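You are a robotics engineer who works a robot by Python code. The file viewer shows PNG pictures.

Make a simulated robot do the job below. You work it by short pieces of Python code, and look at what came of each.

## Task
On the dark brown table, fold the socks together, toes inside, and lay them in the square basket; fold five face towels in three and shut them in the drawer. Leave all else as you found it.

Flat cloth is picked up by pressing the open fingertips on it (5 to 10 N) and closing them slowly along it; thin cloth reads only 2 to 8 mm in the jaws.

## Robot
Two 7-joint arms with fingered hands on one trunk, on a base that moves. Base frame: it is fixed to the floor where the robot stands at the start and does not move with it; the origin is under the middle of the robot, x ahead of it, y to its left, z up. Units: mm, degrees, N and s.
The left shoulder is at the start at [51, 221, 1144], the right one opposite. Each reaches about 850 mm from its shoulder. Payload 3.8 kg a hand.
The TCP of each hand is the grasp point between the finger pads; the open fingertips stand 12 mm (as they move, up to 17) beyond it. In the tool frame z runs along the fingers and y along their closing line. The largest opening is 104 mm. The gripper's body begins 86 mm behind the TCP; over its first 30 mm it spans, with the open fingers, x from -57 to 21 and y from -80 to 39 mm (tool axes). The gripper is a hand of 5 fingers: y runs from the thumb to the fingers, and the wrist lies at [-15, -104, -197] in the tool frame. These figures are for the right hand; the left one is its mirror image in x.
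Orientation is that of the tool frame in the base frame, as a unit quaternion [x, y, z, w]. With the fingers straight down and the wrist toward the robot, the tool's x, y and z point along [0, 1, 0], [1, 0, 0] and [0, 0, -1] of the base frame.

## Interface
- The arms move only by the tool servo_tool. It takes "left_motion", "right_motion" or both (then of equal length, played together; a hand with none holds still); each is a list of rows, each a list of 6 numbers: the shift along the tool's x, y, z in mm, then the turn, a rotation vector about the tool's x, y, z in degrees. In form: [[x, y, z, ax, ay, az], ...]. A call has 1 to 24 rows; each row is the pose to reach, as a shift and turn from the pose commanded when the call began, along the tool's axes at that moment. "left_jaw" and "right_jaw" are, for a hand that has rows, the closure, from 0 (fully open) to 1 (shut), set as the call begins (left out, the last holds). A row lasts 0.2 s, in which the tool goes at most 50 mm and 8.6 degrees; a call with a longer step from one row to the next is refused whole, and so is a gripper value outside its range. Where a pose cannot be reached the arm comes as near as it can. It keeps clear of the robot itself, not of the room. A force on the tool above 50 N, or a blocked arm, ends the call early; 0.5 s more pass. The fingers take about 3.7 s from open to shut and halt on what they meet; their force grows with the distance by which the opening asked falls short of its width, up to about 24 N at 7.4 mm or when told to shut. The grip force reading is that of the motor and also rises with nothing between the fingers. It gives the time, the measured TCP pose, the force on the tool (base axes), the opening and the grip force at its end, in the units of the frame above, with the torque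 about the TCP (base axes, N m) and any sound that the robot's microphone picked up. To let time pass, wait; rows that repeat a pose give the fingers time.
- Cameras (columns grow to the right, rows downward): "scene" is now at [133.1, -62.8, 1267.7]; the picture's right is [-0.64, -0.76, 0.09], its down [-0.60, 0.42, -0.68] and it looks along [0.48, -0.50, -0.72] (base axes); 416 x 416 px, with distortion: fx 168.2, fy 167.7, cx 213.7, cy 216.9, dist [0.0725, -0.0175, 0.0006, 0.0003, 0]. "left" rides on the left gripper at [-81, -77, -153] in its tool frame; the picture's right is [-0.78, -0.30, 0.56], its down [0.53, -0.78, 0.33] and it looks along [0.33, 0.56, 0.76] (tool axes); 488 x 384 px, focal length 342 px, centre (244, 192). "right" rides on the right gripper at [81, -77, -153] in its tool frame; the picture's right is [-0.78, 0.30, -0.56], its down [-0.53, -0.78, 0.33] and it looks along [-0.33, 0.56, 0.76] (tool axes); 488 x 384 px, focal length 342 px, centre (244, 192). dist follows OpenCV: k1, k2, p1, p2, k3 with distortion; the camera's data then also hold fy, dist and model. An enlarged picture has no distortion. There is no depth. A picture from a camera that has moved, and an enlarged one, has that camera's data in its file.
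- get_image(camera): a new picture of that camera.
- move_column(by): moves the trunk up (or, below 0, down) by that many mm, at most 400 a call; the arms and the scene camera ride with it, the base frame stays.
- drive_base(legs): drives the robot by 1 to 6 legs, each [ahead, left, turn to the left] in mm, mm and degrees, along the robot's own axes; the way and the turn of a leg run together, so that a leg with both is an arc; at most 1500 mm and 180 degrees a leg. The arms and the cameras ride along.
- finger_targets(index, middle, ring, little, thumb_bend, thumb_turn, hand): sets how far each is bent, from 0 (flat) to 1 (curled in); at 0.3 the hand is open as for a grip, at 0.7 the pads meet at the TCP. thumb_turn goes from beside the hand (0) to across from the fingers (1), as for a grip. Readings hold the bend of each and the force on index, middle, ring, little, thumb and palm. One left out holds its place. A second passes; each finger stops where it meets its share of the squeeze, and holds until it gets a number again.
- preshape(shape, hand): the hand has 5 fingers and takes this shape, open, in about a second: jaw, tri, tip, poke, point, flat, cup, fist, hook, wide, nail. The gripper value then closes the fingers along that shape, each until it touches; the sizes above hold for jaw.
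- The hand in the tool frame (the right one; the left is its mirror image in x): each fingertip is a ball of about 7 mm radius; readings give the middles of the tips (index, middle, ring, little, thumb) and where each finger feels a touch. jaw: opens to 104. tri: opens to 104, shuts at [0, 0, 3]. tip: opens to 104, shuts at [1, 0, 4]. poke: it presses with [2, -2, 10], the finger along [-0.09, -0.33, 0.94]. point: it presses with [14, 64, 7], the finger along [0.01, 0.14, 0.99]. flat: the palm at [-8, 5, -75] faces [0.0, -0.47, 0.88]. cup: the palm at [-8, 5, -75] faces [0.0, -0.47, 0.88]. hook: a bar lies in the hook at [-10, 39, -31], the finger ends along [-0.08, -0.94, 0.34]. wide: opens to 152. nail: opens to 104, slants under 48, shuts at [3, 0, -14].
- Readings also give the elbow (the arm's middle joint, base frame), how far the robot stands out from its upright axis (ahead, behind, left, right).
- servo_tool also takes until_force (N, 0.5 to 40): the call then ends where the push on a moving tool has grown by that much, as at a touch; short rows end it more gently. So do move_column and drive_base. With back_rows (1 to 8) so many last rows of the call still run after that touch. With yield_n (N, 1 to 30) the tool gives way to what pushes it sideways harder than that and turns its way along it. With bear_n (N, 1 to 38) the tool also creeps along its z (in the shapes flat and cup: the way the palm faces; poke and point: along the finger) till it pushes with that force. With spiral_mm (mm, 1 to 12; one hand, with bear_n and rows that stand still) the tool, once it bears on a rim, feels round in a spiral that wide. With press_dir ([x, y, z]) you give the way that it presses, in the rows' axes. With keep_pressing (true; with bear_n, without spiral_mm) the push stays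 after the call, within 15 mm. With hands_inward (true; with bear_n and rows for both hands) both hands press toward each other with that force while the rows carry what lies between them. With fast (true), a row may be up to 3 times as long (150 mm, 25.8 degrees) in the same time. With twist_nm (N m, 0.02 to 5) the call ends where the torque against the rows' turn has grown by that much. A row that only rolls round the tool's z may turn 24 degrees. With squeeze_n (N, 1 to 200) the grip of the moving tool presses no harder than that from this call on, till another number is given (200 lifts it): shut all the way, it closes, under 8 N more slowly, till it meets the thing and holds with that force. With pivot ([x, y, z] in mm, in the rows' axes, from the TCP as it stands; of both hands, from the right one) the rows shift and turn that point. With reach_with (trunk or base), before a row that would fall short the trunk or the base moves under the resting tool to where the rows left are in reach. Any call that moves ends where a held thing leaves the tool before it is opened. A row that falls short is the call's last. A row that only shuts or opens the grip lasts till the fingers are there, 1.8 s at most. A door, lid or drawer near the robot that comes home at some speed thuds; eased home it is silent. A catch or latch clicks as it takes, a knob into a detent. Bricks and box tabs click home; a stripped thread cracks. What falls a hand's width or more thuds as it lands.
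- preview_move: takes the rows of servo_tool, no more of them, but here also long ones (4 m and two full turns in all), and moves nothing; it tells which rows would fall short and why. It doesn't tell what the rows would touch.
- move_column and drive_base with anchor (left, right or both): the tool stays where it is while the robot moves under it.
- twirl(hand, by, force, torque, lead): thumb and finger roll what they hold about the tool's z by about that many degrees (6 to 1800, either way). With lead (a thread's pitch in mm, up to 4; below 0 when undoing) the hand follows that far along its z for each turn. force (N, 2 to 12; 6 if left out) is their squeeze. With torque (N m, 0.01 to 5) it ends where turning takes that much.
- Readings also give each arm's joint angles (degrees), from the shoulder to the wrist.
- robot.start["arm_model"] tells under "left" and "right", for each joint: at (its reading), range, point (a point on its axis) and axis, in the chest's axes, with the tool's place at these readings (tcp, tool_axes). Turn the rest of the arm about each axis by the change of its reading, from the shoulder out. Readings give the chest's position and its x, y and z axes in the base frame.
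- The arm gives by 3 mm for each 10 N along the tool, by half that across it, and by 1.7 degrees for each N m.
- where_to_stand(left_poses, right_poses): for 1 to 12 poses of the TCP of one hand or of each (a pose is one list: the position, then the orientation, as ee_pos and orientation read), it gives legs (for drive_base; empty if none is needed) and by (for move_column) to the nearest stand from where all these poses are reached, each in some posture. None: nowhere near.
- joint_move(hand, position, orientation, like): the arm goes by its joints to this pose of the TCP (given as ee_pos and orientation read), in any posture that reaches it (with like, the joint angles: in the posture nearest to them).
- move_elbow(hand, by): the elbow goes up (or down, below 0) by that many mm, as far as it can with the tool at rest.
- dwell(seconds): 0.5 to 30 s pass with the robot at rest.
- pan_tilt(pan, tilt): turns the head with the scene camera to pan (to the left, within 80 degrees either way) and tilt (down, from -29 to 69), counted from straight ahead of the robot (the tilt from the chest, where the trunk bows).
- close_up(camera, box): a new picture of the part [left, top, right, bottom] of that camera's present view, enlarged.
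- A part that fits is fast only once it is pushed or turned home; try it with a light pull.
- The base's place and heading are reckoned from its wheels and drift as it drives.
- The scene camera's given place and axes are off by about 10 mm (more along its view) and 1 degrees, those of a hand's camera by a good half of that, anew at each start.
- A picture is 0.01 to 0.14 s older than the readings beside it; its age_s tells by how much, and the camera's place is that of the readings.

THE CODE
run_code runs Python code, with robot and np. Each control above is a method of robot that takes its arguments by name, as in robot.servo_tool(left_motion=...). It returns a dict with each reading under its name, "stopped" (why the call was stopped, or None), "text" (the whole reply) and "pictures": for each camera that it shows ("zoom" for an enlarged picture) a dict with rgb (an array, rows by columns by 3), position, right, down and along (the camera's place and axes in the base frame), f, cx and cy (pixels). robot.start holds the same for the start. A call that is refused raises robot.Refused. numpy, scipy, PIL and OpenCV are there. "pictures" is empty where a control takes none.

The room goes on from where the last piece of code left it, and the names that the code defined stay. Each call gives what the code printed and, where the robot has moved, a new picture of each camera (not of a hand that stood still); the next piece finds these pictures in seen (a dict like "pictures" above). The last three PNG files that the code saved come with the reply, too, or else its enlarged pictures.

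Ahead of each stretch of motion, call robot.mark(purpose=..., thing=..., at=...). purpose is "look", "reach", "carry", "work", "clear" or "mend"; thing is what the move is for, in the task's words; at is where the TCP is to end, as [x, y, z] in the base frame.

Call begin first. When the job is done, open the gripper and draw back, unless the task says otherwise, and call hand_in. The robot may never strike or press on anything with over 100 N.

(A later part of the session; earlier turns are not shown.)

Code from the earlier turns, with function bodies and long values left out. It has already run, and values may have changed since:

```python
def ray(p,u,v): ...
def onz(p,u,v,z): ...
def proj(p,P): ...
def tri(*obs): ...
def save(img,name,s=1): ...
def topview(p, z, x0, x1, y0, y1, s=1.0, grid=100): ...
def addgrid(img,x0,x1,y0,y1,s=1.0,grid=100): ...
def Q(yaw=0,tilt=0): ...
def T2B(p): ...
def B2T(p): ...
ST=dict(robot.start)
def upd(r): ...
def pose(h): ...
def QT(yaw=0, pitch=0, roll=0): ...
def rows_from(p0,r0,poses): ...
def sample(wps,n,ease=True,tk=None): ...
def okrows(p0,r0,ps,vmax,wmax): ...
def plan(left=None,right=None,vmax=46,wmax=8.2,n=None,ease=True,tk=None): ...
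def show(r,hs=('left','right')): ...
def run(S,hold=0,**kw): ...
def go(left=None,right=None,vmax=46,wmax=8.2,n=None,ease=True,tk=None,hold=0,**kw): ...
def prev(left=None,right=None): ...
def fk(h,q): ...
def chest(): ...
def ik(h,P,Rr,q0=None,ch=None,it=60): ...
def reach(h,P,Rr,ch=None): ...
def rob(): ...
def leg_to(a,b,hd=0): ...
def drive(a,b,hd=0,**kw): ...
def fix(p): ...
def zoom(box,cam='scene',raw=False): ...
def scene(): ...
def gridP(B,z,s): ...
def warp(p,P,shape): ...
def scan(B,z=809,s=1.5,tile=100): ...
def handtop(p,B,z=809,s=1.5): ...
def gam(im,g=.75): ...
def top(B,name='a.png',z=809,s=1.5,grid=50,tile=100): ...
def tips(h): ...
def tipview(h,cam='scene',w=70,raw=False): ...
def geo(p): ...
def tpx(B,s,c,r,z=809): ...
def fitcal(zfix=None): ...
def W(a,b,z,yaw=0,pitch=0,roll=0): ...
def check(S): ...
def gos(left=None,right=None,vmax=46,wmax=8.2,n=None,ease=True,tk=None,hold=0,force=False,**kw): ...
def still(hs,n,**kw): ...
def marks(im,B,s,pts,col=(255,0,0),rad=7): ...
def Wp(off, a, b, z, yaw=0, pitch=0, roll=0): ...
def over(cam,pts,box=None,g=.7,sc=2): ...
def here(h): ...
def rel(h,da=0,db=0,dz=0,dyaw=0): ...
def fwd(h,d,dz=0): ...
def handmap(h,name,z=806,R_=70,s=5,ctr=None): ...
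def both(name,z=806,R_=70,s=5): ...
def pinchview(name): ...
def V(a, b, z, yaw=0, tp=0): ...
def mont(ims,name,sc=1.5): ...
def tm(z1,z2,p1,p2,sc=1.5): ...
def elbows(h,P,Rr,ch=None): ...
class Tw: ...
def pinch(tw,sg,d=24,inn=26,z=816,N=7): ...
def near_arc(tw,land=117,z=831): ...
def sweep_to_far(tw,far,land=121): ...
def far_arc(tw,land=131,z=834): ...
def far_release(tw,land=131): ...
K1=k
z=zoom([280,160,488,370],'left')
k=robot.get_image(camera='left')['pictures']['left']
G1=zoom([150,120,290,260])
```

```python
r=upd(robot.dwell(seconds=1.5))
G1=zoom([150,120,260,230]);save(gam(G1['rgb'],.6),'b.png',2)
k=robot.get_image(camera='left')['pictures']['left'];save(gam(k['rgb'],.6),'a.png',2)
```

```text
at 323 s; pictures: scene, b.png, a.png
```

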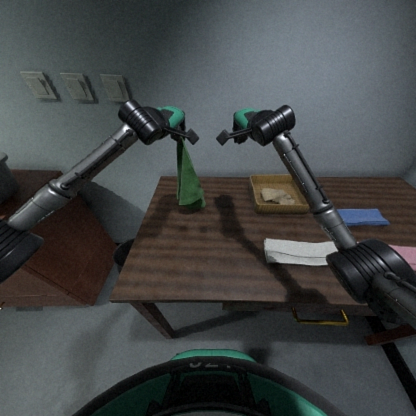

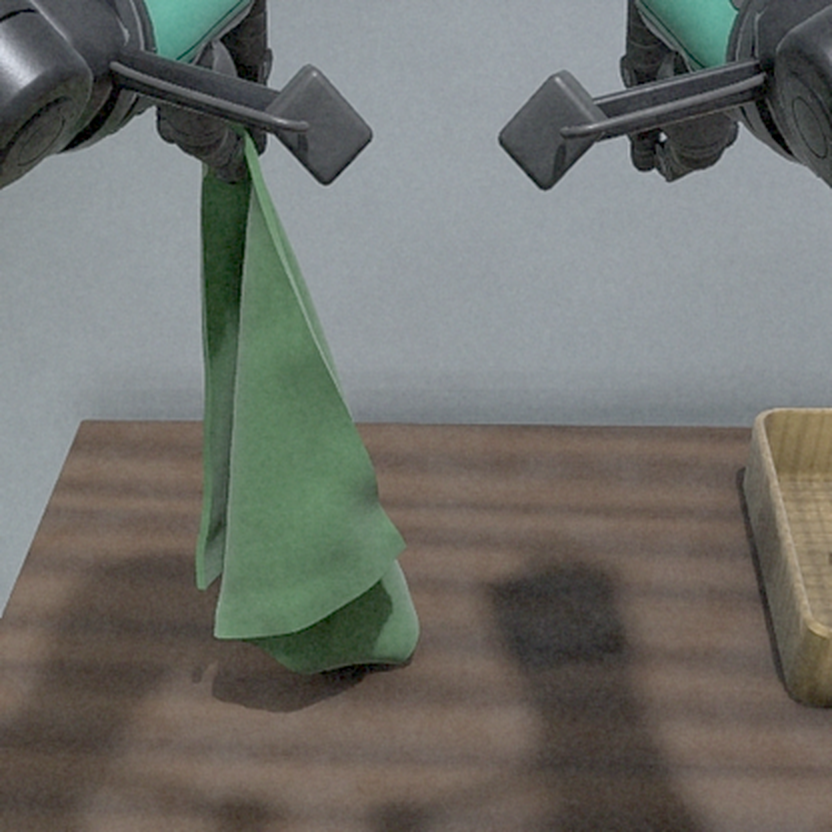

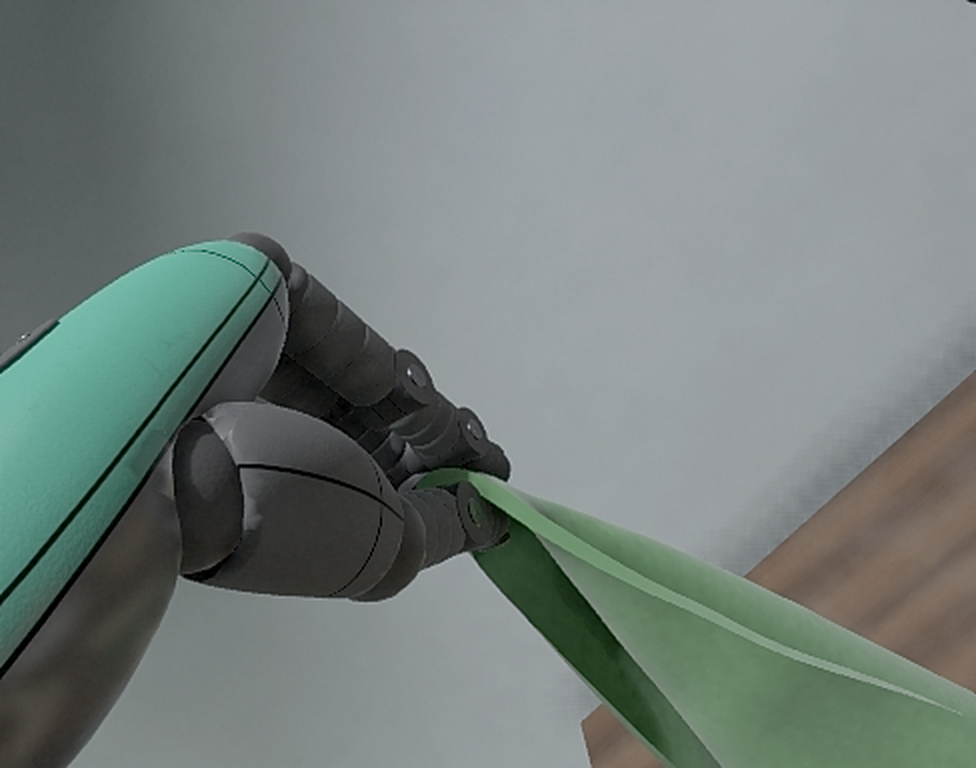

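```python
o,d=ray(G1,403/2,546/2)
P=pose('left')[0]
for t in np.arange(640,800,20):
    X=o+d*t;print(t,B2T(X),round(np.linalg.norm(X-P)))
robot.mark(purpose='mend',thing='green face towel, take the corner again',at=[float(x) for x in T2B([405,-245,925])])
r=gos(right=[W(395,-395,1030,8,15,30),W(395,-355,945,0,0,60)],right_jaw=.66)
k=robot.get_image(camera='right')['pictures']['right'];save(gam(k['rgb'],.6),'a.png',2);K1=k
G1=zoom([160,140,250,230]);save(gam(G1['rgb'],.6),'b.png',2)
```

```text
640 [ 332.4 -270.   954.8] 192
660 [ 348.2 -269.   942.6] 198
680 [ 363.9 -267.9  930.3] 205
700 [ 379.7 -266.8  918.1] 214
720 [ 395.5 -265.8  905.9] 224
740 [ 411.3 -264.7  893.6] 236
760 [ 427.1 -263.6  881.4] 249
780 [ 442.9 -262.6  869.2] 262
t 326.9 stopped None
  right T [ 394.1 -356.1  945. ] F [-1.1, 0.1, -0.5] gap 36.0 gf 0.1 ff [0.0, 0.0, 0.1, 0.1, 0.0, 0.1] elb [ -35.9 -576.7 1024. ] q [46.3, 12.3, -19.2, 57.9, 72.6, -49.2, 13.7]
at 328 s; pictures: scene, right, a.png, b.png
```

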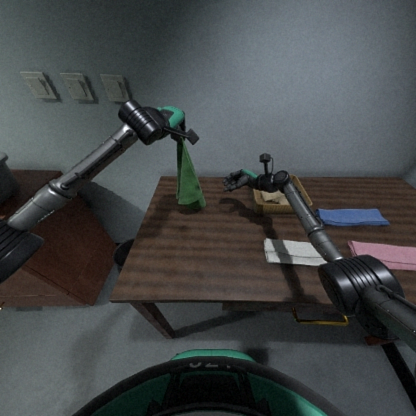

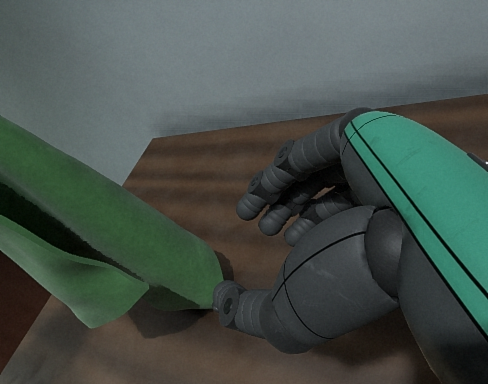

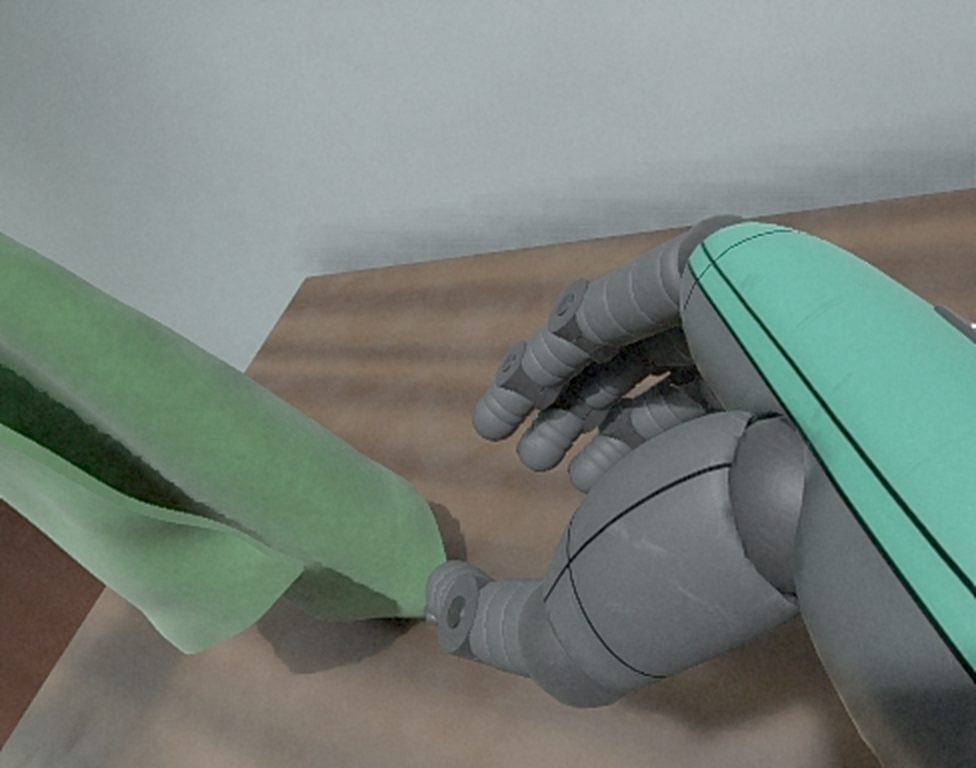

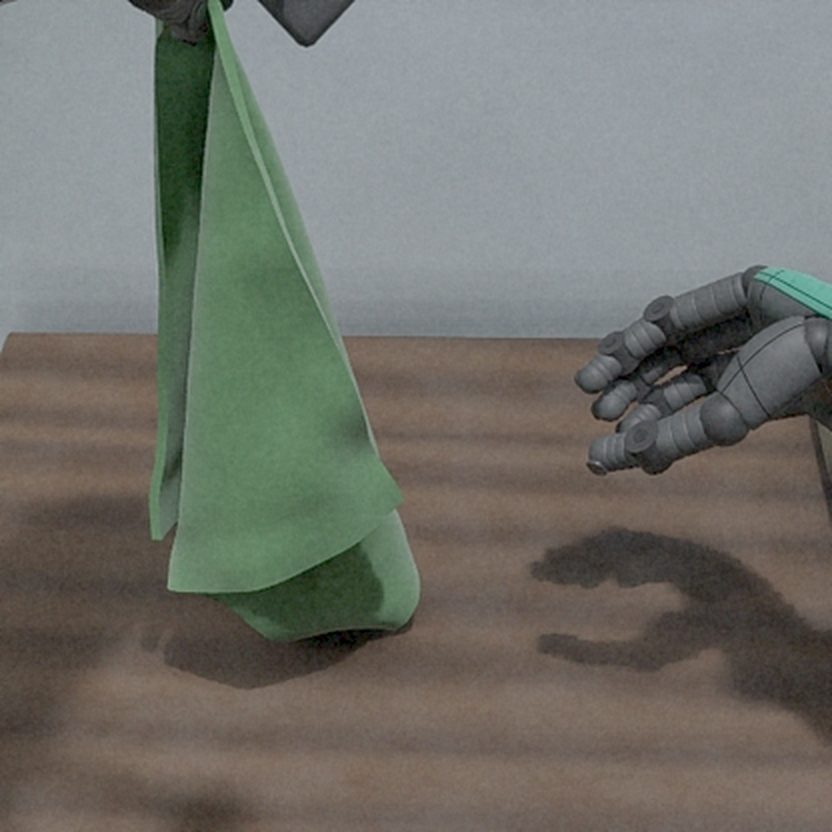

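```python
for nm,a,b in[('A',(305,568),(403,501)),('pleat',(190,654),(168,590)),('thumb',(445,595),(603,455)),('index',(495,418),(592,378))]:
    X,e=tri((K1,a[0]/2,a[1]/2),(G1,b[0]/2,b[1]/2));print(nm,B2T(X),np.round(e,1),np.linalg.norm(X-P))
print([B2T(t) for t in tips('right')])
# curve of the lower and upper edges: intersect by nearest pairs
def curve(k,A,g,Bp):
    Bp=np.array(Bp,float);t=np.linspace(0,len(Bp)-1,200);Bi=np.c_[np.interp(t,range(len(Bp)),Bp[:,0]),np.interp(t,range(len(Bp)),Bp[:,1])]
    for a in A:
        best=min(((tri((k,a[0]/2,a[1]/2),(g,b[0]/2,b[1]/2))) for b in Bi),key=lambda x:x[1][0]);print(a,B2T(best[0]),round(best[1][0],1))
curve(K1,[(275,553),(240,533),(200,518),(150,507),(100,483)],G1,[(403,501),(380,460),(360,410),(335,340),(300,260),(260,160)])
curve(K1,[(285,592),(262,618),(230,640)],G1,[(403,501),(360,540),(300,575),(260,590),(168,590)])
```

```text
A [ 382.3 -266.9  909.1] [1.2 1.2] 222.34099164638292
pleat [ 358.9 -165.   863.8] [10.4 10.4] 262.67673488817974
thumb [ 367.3 -353.1  946.2] [2. 2.] 233.79555096275172
index [ 419.8 -351.2  949.5] [1.9 1.9] 228.48379395458863
[array([ 419.1, -349.4,  948.4]), array([ 418.3, -358.3,  933.8]), array([ 418.8, -369.8,  920. ]), array([ 420.8, -388.2,  913.6]), array([ 367.9, -353.3,  944.1])]
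(275, 553) [ 382.3 -261.7  922. ] 0.1
(240, 533) [ 382.2 -256.8  935.9] 0.1
(200, 518) [ 379.4 -253.6  950.7] 0.1
(150, 507) [ 374.3 -250.8  966.9] 0.2
(100, 483) [ 372.7 -247.4  982.9] 0.0
(285, 592) [ 391.8 -200.2  848.2] 0.0
(262, 618) [ 370.8 -224.4  877.6] 0.0
(230, 640) [ 358.4 -220.8  884.5] 0.0
at 328 s; pictures: none, as the robot has not moved
```

```python
for uv in[(120,305),(240,370),(330,430),(410,490),(445,550),(50,385),(150,470),(230,520)]:
    print(uv,[B2T(onz(K1,uv[0]/2,uv[1]/2,z))[:2] for z in(940,920,880)])
print(B2T(onz(G1,415/2,625/2,806)),B2T(onz(K1,425/2,615/2,806)))
r=gos(right=[W(378,-295,930,3,0,65),W(374,-240,921,8,0,70)],vmax=20,right_jaw=.72)
k=robot.get_image(camera='right')['pictures']['right'];save(gam(k['rgb'],.6),'a.png',2);K2=k
G2=zoom([160,140,250,230]);save(gam(G2['rgb'],.6),'b.png',2)
```

```text
(120, 305) [array([505.7, -73.7]), array([530.3, -24.8]), array([579.6,  73.2])]
(240, 370) [array([ 452.9, -210.1]), array([ 470.5, -179.1]), array([ 505.9, -116.9])]
(330, 430) [array([ 422.8, -277.9]), array([ 436.5, -255.7]), array([ 463.9, -211.3])]
(410, 490) [array([ 401.2, -322.3]), array([ 412.1, -305.9]), array([ 433.8, -273.2])]
(445, 550) [array([ 383.3, -342. ]), array([ 391.8, -328.3]), array([ 408.9, -300.8])]
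(50, 385) [array([447.6, -69.8]), array([464.6, -20.3]), array([498.5,  78.7])]
(150, 470) [array([ 401.7, -195. ]), array([ 412.6, -161.9]), array([434.5, -95.8])]
(230, 520) [array([ 384.7, -253.9]), array([ 393.4, -228.6]), array([ 410.8, -178. ])]
[ 410.4 -268.6  806. ] [ 405.7 -251.9  806. ]
t 330.2 stopped None
  right T [ 374.  -239.3  920.8] F [-0.8, 0.2, -0.6] gap 30.2 gf 0.1 ff [0.0, 0.0, 0.0, 0.0, 0.1, 0.0] elb [ -20.1 -503.9 1036.1] q [50.0, -2.3, -15.8, 39.1, 83.6, -47.6, -5.7]
at 331 s; pictures: scene, right, a.png, b.png
```

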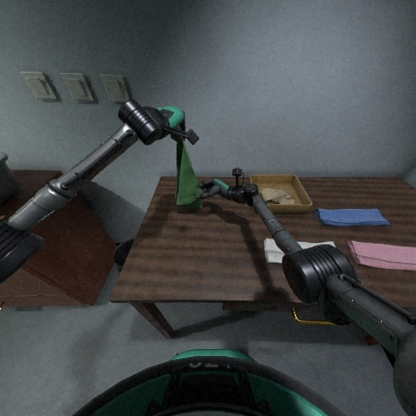

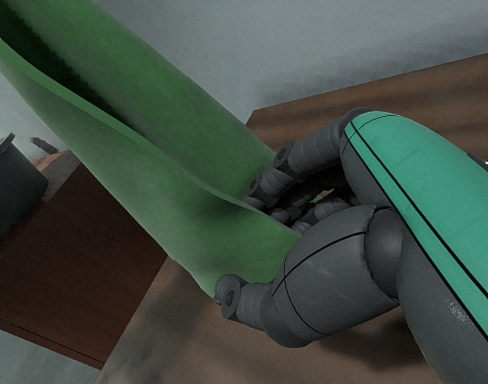

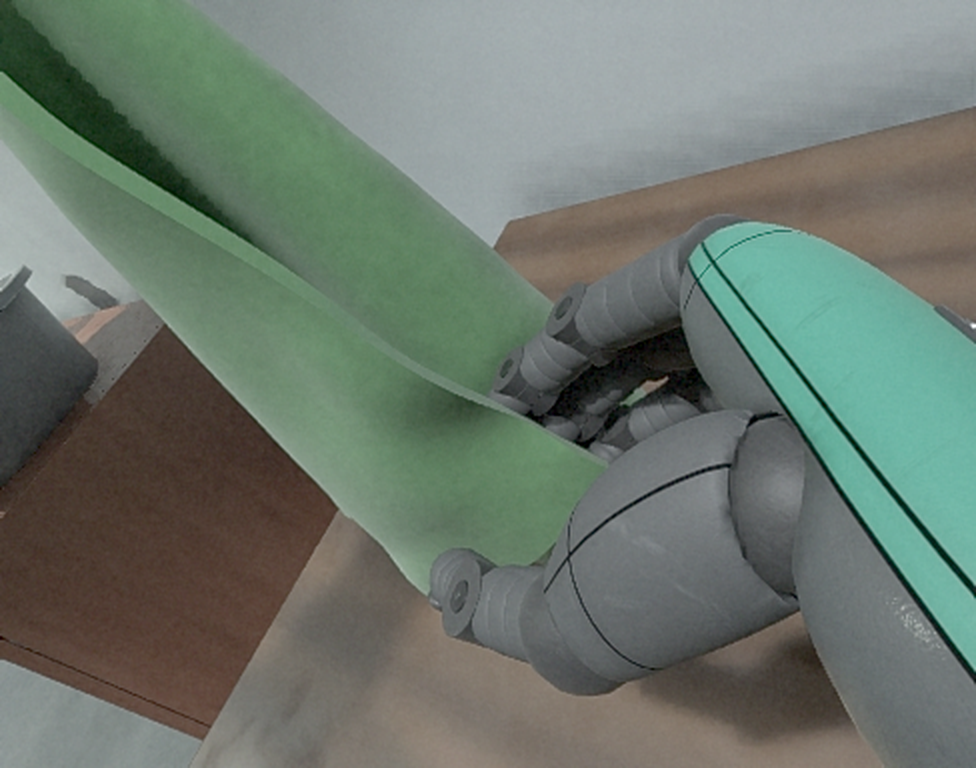

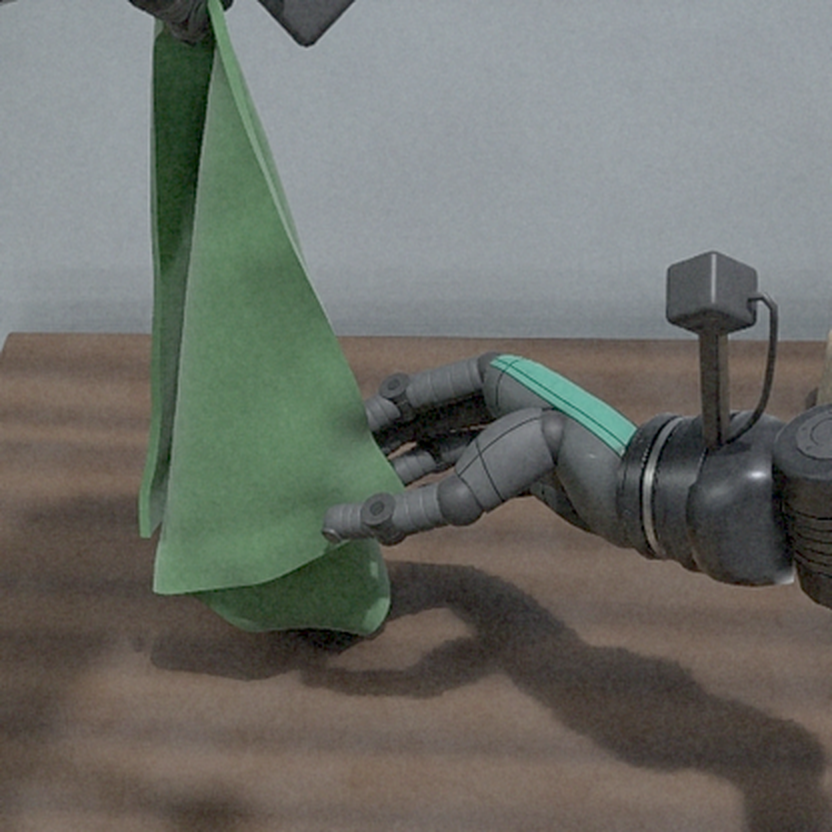

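```python
r=still(['right'],6,right_jaw=1.0)
robot.mark(purpose='work',thing='green face towel, spread out',at=[float(x) for x in T2B([545,-378,1090])])
r=gos(left=[V(450,-190,1125,-15,36),V(545,-180,1090,-15,38)],right=[W(440,-325,1000,12,16,38),V(545,-378,1090,15,38)],vmax=24,wmax=7)
G1=zoom([160,120,270,230]);save(gam(G1['rgb'],.6),'b.png',2)
```

```text
t 334.8 stopped None
  right T [ 374.3 -239.4  920.5] F [-0.7, 0.2, -0.7] gap 0.0 gf 23.9 ff [0.0, 0.0, 0.1, 0.0, 0.1, 0.0] elb [ -20.1 -503.9 1036.1] q [50.1, -2.3, -15.8, 39.0, 83.6, -47.5, -5.7]
t 338.7 stopped None
  left T [ 544.4 -178.5 1090.1] F [0.1, 0.4, -0.1] gap 0.0 gf 24.1 ff [0.1, 0.0, 0.0, 0.1, 0.1, 0.1] elb [  32.7  -41.1 1153.1] q [77.4, 12.5, -52.5, 42.2, 27.4, -27.0, 17.6]
  right T [ 545.4 -378.3 1090. ] F [0.0, 0.7, -0.1] gap 0.0 gf 23.8 ff [0.0, 0.1, 0.0, 0.0, 0.0, 0.0] elb [  36.1 -520.4 1151.1] q [76.5, 3.2, -42.1, 36.8, 16.5, -28.5, 16.3]
at 339 s; pictures: scene, right, left, b.png
```

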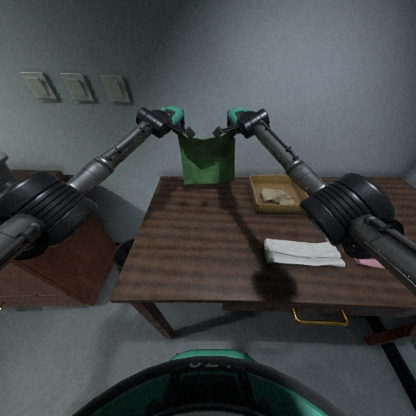

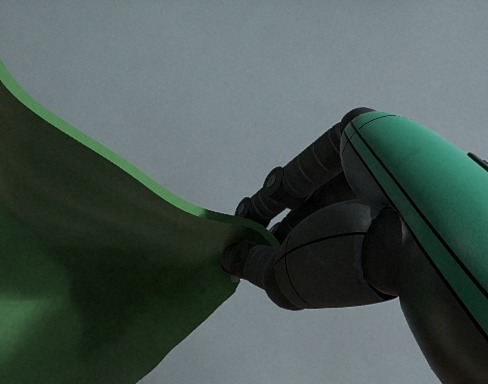

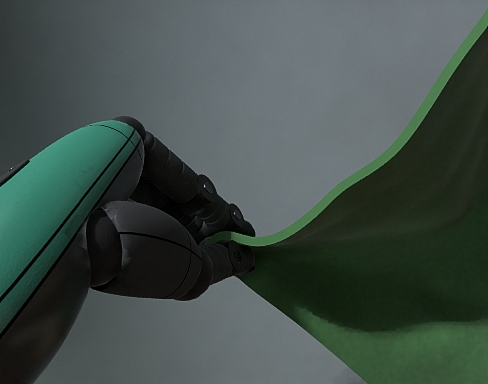

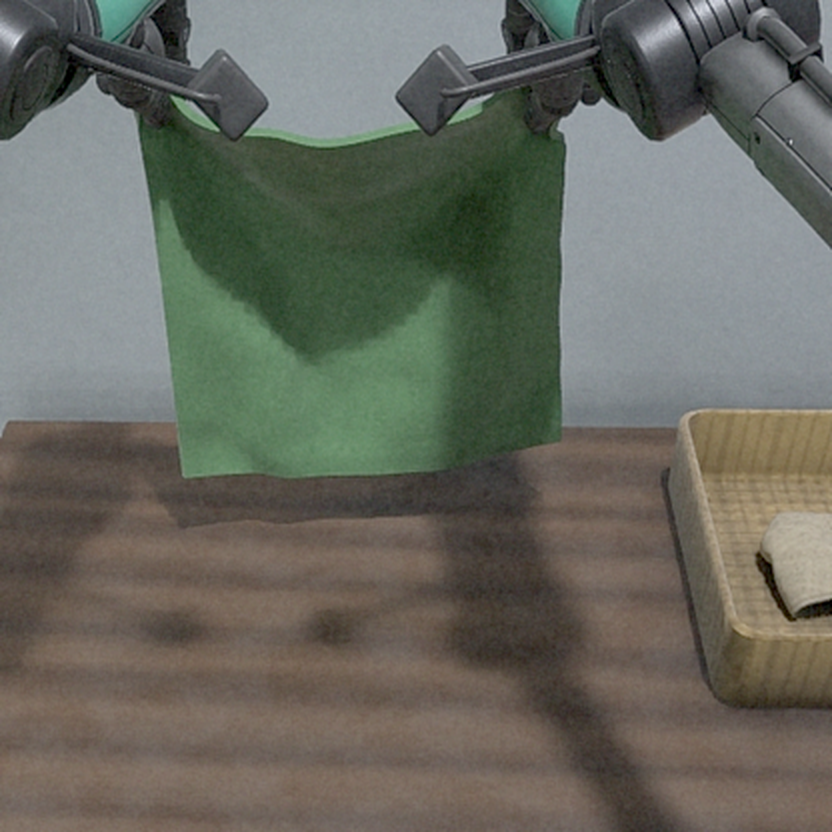

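```python
def VV(pts,bc,w):
    return dict(left=[V(a,bc+w/2,z,-15,tp) for a,z,tp in pts],right=[V(a,bc-w/2,z,15,tp) for a,z,tp in pts])
robot.mark(purpose='work',thing='green face towel, lay flat',at=[float(x) for x in T2B([275,-384,845])])
r=gos(**VV([(530,1040,38),(480,975,36),(400,900,32),(330,860,28),(275,845,24)],-279,210),vmax=24)
top((200,580,-470,-90),'a.png',806,2.4,50,100);
G1=zoom([140,160,280,300]);save(gam(G1['rgb'],.6),'b.png',2)
```

```text
t 344.5 stopped None
  left T [ 274.9 -175.1  846. ] F [0.4, 0.4, 0.1] gap 0.0 gf 24.0 ff [0.1, 0.0, 0.0, 0.0, 0.0, 0.0] elb [-142.3   81.5 1000. ] q [25.6, 37.9, -45.7, 104.2, -1.7, -45.3, 45.0]
  right T [ 274.9 -385.6  844.3] F [-0.4, 0.6, 0.0] gap 0.0 gf 23.9 ff [0.0, 0.1, 0.0, 0.0, 0.0, 0.0] elb [-148.6 -635.2  967. ] q [21.1, 26.2, -40.4, 102.2, -7.2, -47.8, 37.5]
at 345 s; pictures: scene, right, left, a.png, b.png
```

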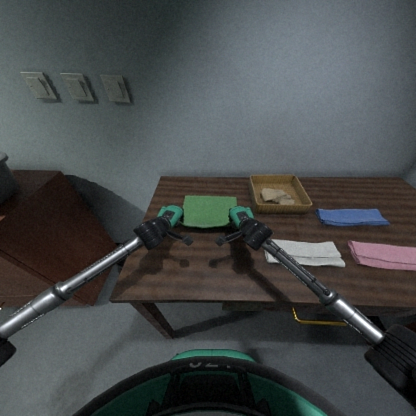

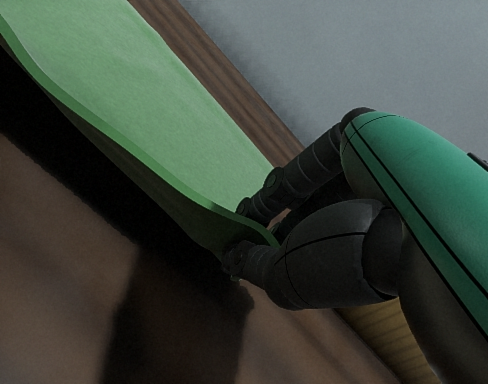

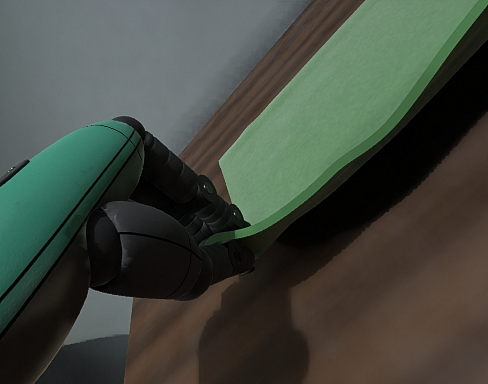

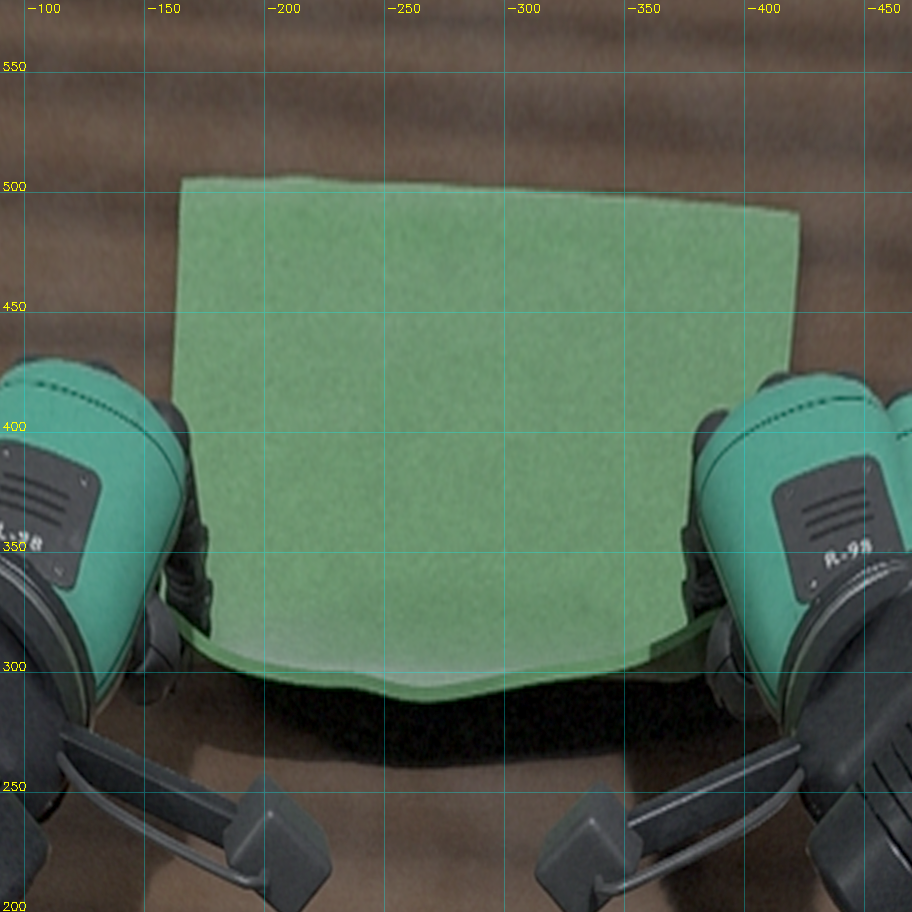

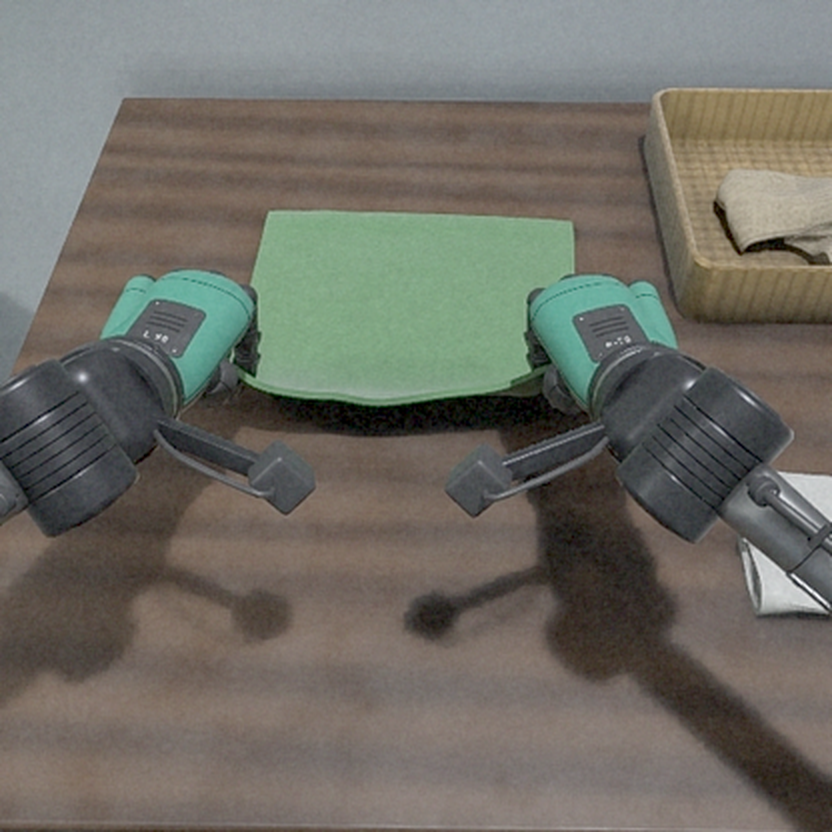

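```python
tw=Tw((249.5,-151),(234.5,-408));far=Tw((506,-166),(491,-423))
def pl(p): return [float(x) for x in p[0]]+[float(x) for x in p[1].as_quat()]
Ls=[tw.P('left',139,23,831,-36),tw.P('left',178,24,834,-32),far.P('left',-24,26,816,0),far.P('left',-132,24,835,30),far.P('left',-190,22,868,14)]
Rs=[tw.P('right',124,23,831,-36),tw.P('right',165,24,834,-32),far.P('right',-24,26,816,0),far.P('right',-132,24,835,30),far.P('right',-190,22,868,14)]
w=robot.where_to_stand(left_poses=[pl(p) for p in Ls],right_poses=[pl(p) for p in Rs]);print(w['text'][:600])
print(ST['chest position'],ST['chest axes'],ST['trunk travel left (down, up)'])
```

```text
legs: [[75.0, 0.0, 0.0]]
by: -200.0
[255.6, -210.4, 1221.4] [[0.9777, -0.1973, -0.0718], [0.1978, 0.9802, 0.0], [0.0704, -0.0142, 0.9974]] [-292.0, 164.0]
at 345 s; pictures: scene
```

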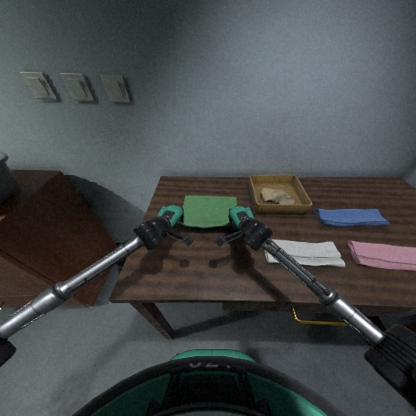

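```python
t2=Tw((125,-152),(125,-409));f2=Tw((382,-152),(382,-409))
for h,ld in(('left',139),('right',124)):
    print([reach(h,*p) for p in(t2.P(h,ld,23,831,-36),t2.P(h,ld+39,24,834,-32),f2.P(h,-24,26,816,0),f2.P(h,-190,22,868,14),t2.P(h,26,23,845,15))])
r=gos(left=[V(152,-175,845,-15,14)],right=[V(165,-386,843,15,14)],vmax=22)
top((80,460,-470,-90),'a.png',806,2.4,50,100);
```

```text
[True, True, True, True, True]
[True, True, True, True, True]
t 346.4 stopped None
  left T [ 151.6 -174.9  844.9] F [0.4, 0.4, 0.0] gap 0.0 gf 24.3 ff [0.1, 0.1, 0.0, 0.0, 0.0, 0.0] elb [-194.   124.9 1019.1] q [14.1, 49.1, -45.1, 126.0, 1.7, -58.1, 49.5]
  right T [ 165.  -386.   843.8] F [-0.6, 0.7, 0.0] gap 0.0 gf 24.0 ff [0.0, 0.1, 0.1, 0.0, 0.1, 0.0] elb [-196.6 -669.5  968.9] q [11.0, 33.5, -40.6, 121.5, -2.4, -62.6, 38.7]
at 347 s; pictures: scene, right, left, a.png
```

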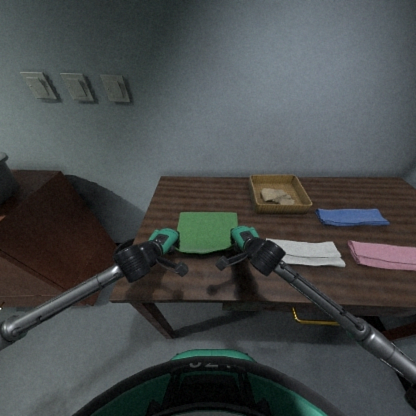

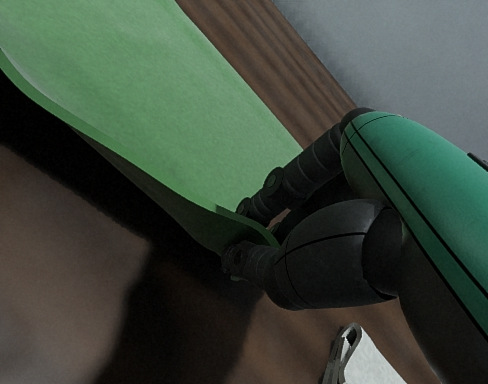

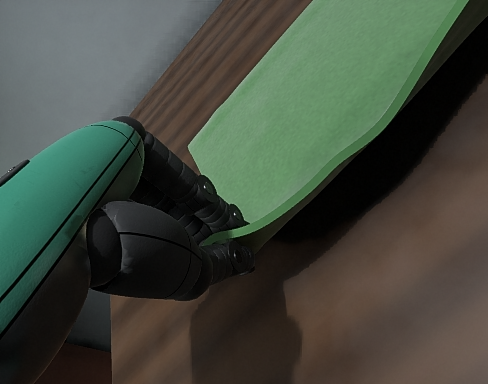

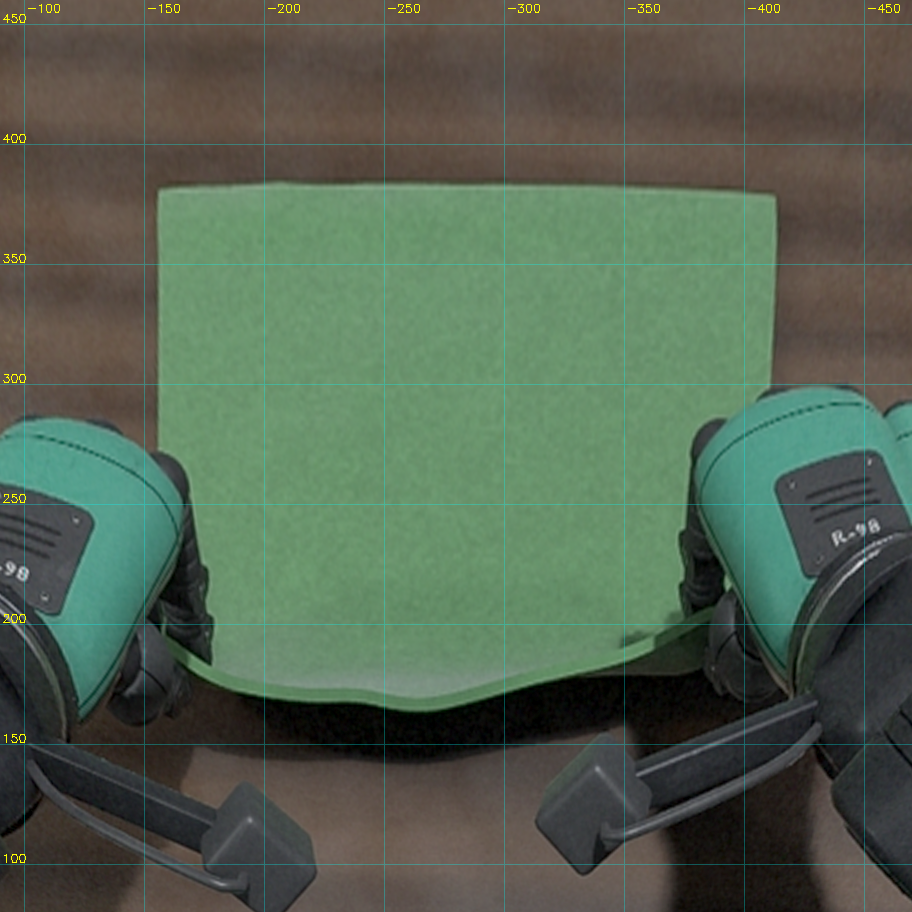

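```python
tw=Tw((125,-154),(122,-411));far=Tw((382,-156),(379,-413))
robot.mark(purpose='work',thing='green face towel, fold near third',at=[float(x) for x in tw.P('right',123,23,831)[0]])
r=gos(left=[tw.P('left',d,21,z,tp) for d,z,tp in[(57,861,3),(95,865,-14),(124,850,-28),(139,831,-36)]],
      right=[tw.P('right',d,24,z,tp) for d,z,tp in[(64,851,3),(93,854,-14),(113,844,-28),(123,831,-36)]],vmax=16,wmax=5.5)
top((80,460,-470,-90),'a.png',809,2.4,50,100);
```

```text
t 349.6 stopped None
  left T [ 264.  -176.5  830.7] F [0.0, 0.1, 0.1] gap 0.0 gf 23.8 ff [0.0, 0.0, 0.0, 0.0, 0.1, 0.1] elb [  -7.8  -22.8 1065.1] q [57.6, 15.7, -46.4, 53.7, 52.2, -87.0, 10.2]
  right T [ 245.1 -388.5  831.2] F [-0.9, 0.5, -0.4] gap 0.0 gf 23.8 ff [0.0, 0.1, 0.0, 0.0, 0.1, 0.0] elb [ -21.3 -553.4 1036.8] q [51.0, 9.2, -35.9, 59.3, 39.3, -92.9, 13.9]
at 350 s; pictures: scene, right, left, a.png
```

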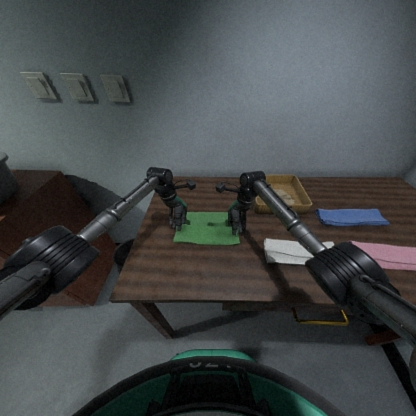

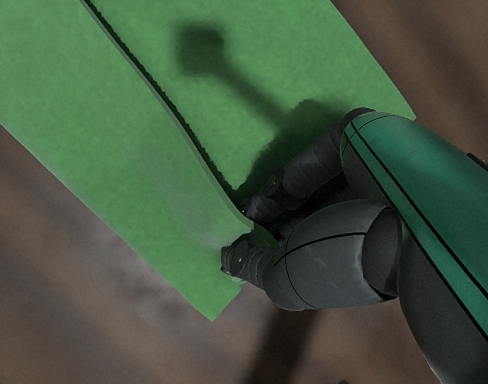

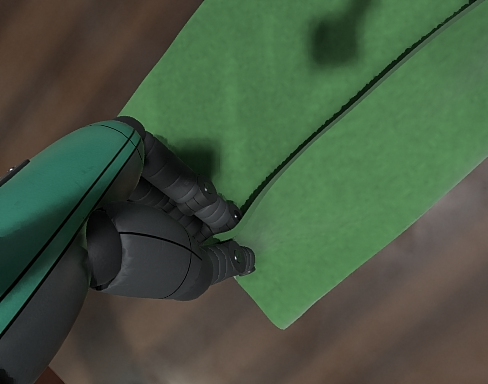

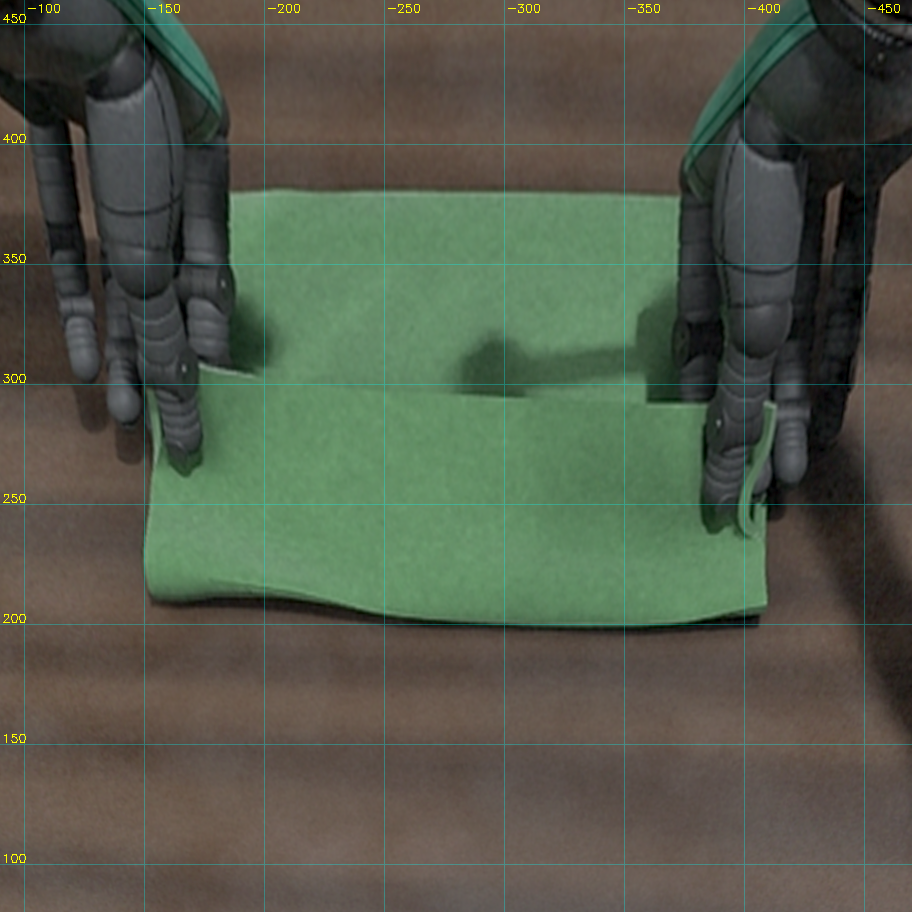

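```python
r=gos(left=[tw.P('left',143,21,831,-36)],right=[tw.P('right',128,24,831,-36)],n=4,ease=False,left_jaw=.8,right_jaw=.8)
robot.mark(purpose='reach',thing='green face towel, far edge',at=[float(x) for x in far.P('right',-24,26,835)[0]])
w={'left':[tw.P('left',176,22,834,-32),tw.P('left',205,24,850,-16),far.P('left',-22,26,833,0)],'right':[tw.P('right',166,24,834,-32),tw.P('right',200,25,850,-16),far.P('right',-24,26,833,0)]}
r=gos(**w,vmax=18,wmax=5,left_jaw=.72,right_jaw=.72)
both('b.png')
top((80,460,-470,-90),'a.png',809,2.4,50,100);
```

```text
t 350.8 stopped None
  left T [ 267.6 -176.7  830.2] F [0.3, 0.4, 0.0] gap 22.9 gf 0.1 ff [0.1, 0.0, 0.1, 0.1, 0.0, 0.1] elb [  -5.   -27.5 1068.1] q [58.6, 14.8, -46.4, 51.2, 52.2, -86.8, 9.7]
  right T [ 250.7 -388.5  830.2] F [-1.1, 0.2, -0.4] gap 23.2 gf 0.0 ff [0.0, 0.0, 0.0, 0.0, 0.1, 0.1] elb [ -18.6 -551.8 1038.9] q [51.6, 8.9, -35.7, 57.9, 39.3, -91.8, 13.2]
t 353.5 stopped None
  left T [ 359.4 -181.4  833.1] F [0.4, 0.6, -0.1] gap 29.6 gf 0.0 ff [0.0, 0.0, 0.0, 0.0, 0.1, 0.1] elb [ -31.3    5.9 1043.8] q [51.7, 21.8, -49.4, 67.1, 35.5, -56.0, 17.7]
  right T [ 355.1 -386.6  832.9] F [-0.9, 0.7, -0.1] gap 29.9 gf 0.0 ff [0.0, 0.0, 0.0, 0.1, 0.1, 0.0] elb [ -38.  -572.9 1020.9] q [46.5, 13.3, -39.4, 67.2, 24.3, -60.0, 16.8]
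at 353 s; pictures: scene, right, left, b.png, a.png
```

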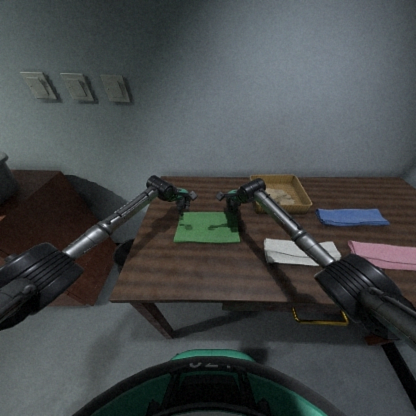

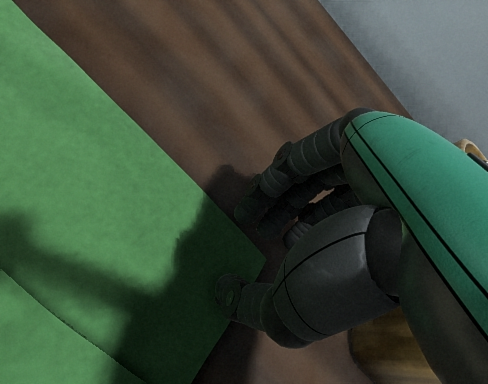

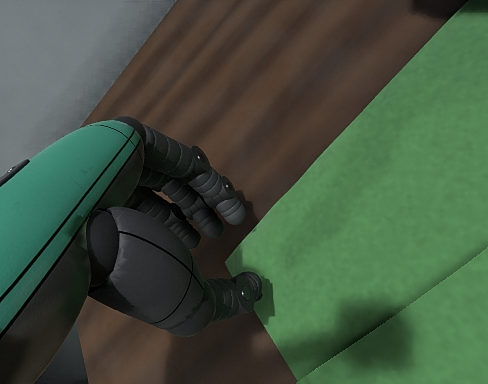

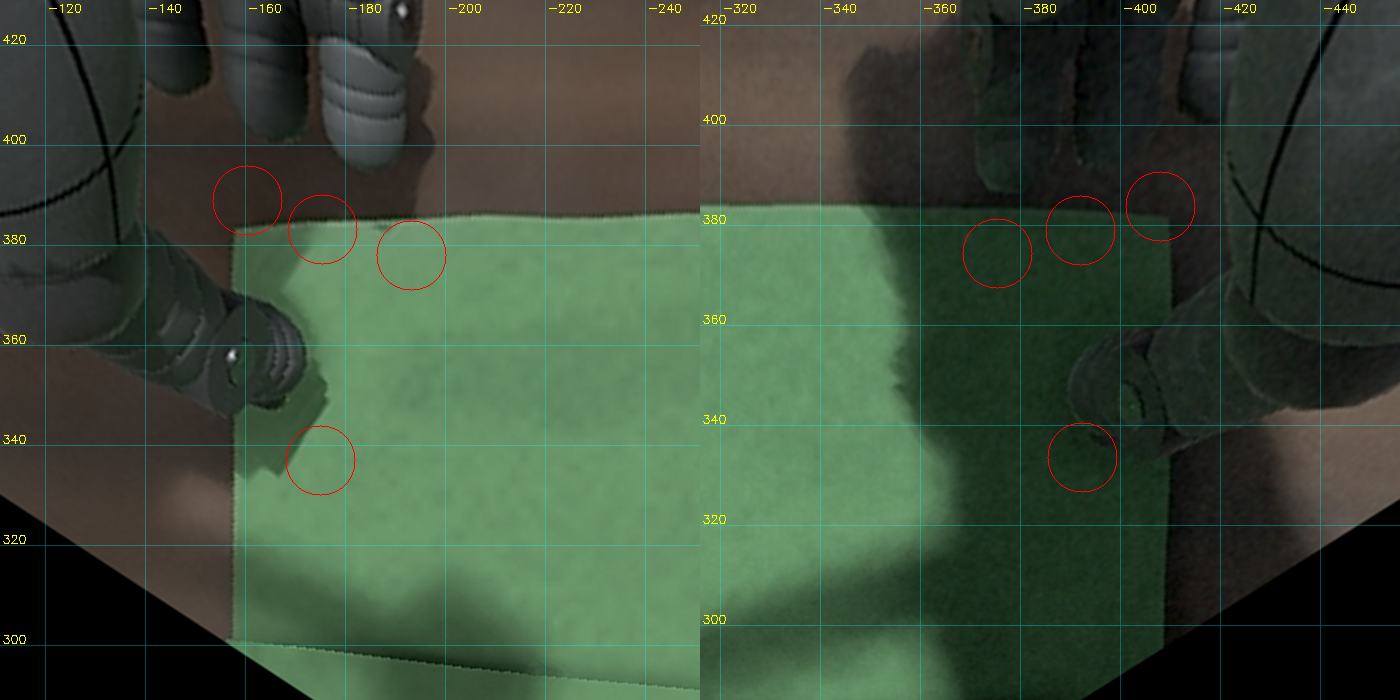

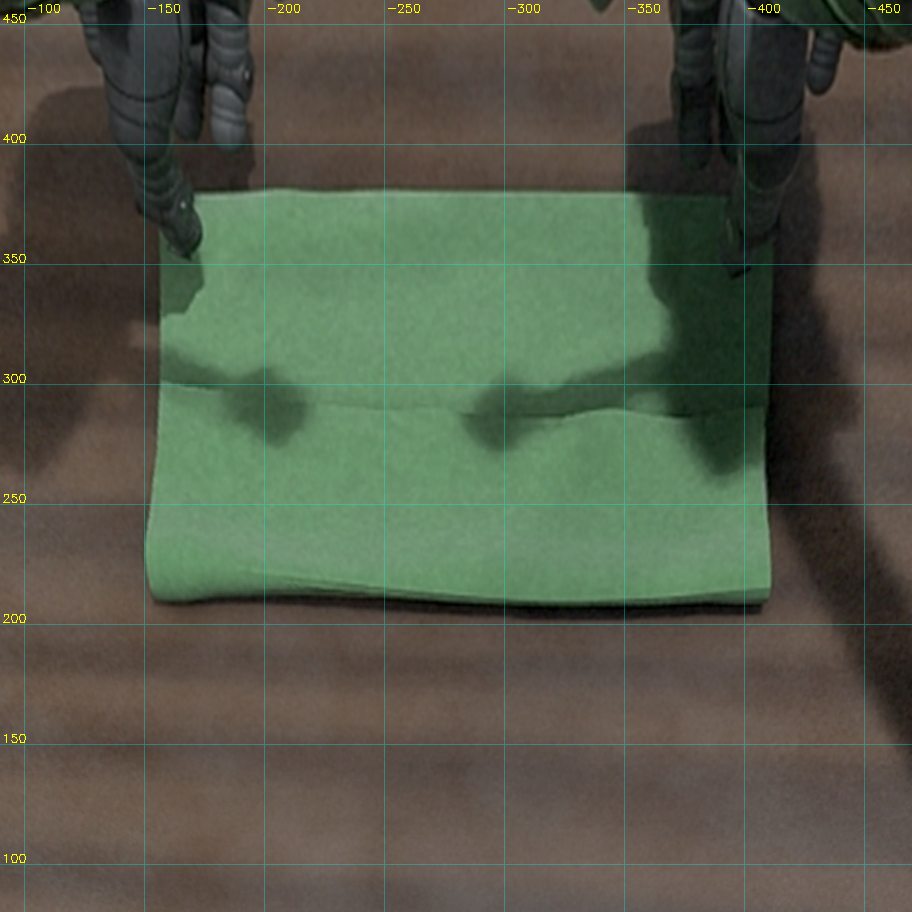

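```python
far=Tw((386,-158),(384,-412))
robot.mark(purpose='work',thing='green face towel, fold far third',at=[float(x) for x in far.P('right',-132,24,835)[0]])
pinch(far,-1)
pinchview('b.png')
```

```text
t 354.3 stopped None
  left T [ 362.6 -184.1  816.5] F [0.2, 0.5, 0.5] gap 29.6 gf 0.0 ff [0.1, 0.0, 0.0, 0.1, 0.0, 0.1] elb [ -32.    -0.3 1040.1] q [51.0, 20.5, -49.5, 64.0, 35.0, -52.8, 17.1]
  right T [ 360.9 -386.   817.4] F [-0.8, 0.3, 0.4] gap 30.2 gf 0.0 ff [0.0, 0.0, 0.0, 0.1, 0.0, 0.0] elb [ -35.5 -564.4 1022.1] q [47.1, 11.7, -39.8, 62.7, 23.7, -57.2, 15.9]
t 355.8 stopped None
  left T [ 361.6 -184.6  814.4] F [-0.2, 1.2, 7.5] gap 27.0 gf 0.1 ff [0.1, 0.0, 0.0, 0.1, 0.1, 0.0] elb [ -31.6   -1.9 1040.2] q [51.0, 20.1, -49.6, 63.1, 35.0, -52.4, 16.8]
  right T [ 360.7 -385.8  815.6] F [-0.7, 0.2, 7.5] gap 28.1 gf 0.0 ff [0.1, 0.0, 0.1, 0.1, 0.0, 0.1] elb [ -35.8 -563.4 1022. ] q [47.1, 11.5, -39.8, 62.1, 23.6, -56.4, 15.8]
t 357.9 stopped None
  left T [ 349.9 -181.8  813.1] F [-0.7, 1.0, 7.4] gap 0.3 gf 23.9 ff [0.0, 2.6, 0.0, 0.0, 0.0, 0.1] elb [ -40.8    7.9 1034. ] q [48.9, 22.2, -49.3, 67.7, 34.1, -53.2, 18.5]
  right T [ 347.3 -388.3  816. ] F [-0.3, 2.6, 6.6] gap 0.0 gf 24.2 ff [0.1, 0.0, 0.1, 0.0, 0.1, 0.1] elb [ -45.8 -573.6 1014.1] q [44.5, 13.5, -39.6, 67.3, 23.1, -58.1, 17.1]
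at 358 s; pictures: scene, right, left, b.png
```

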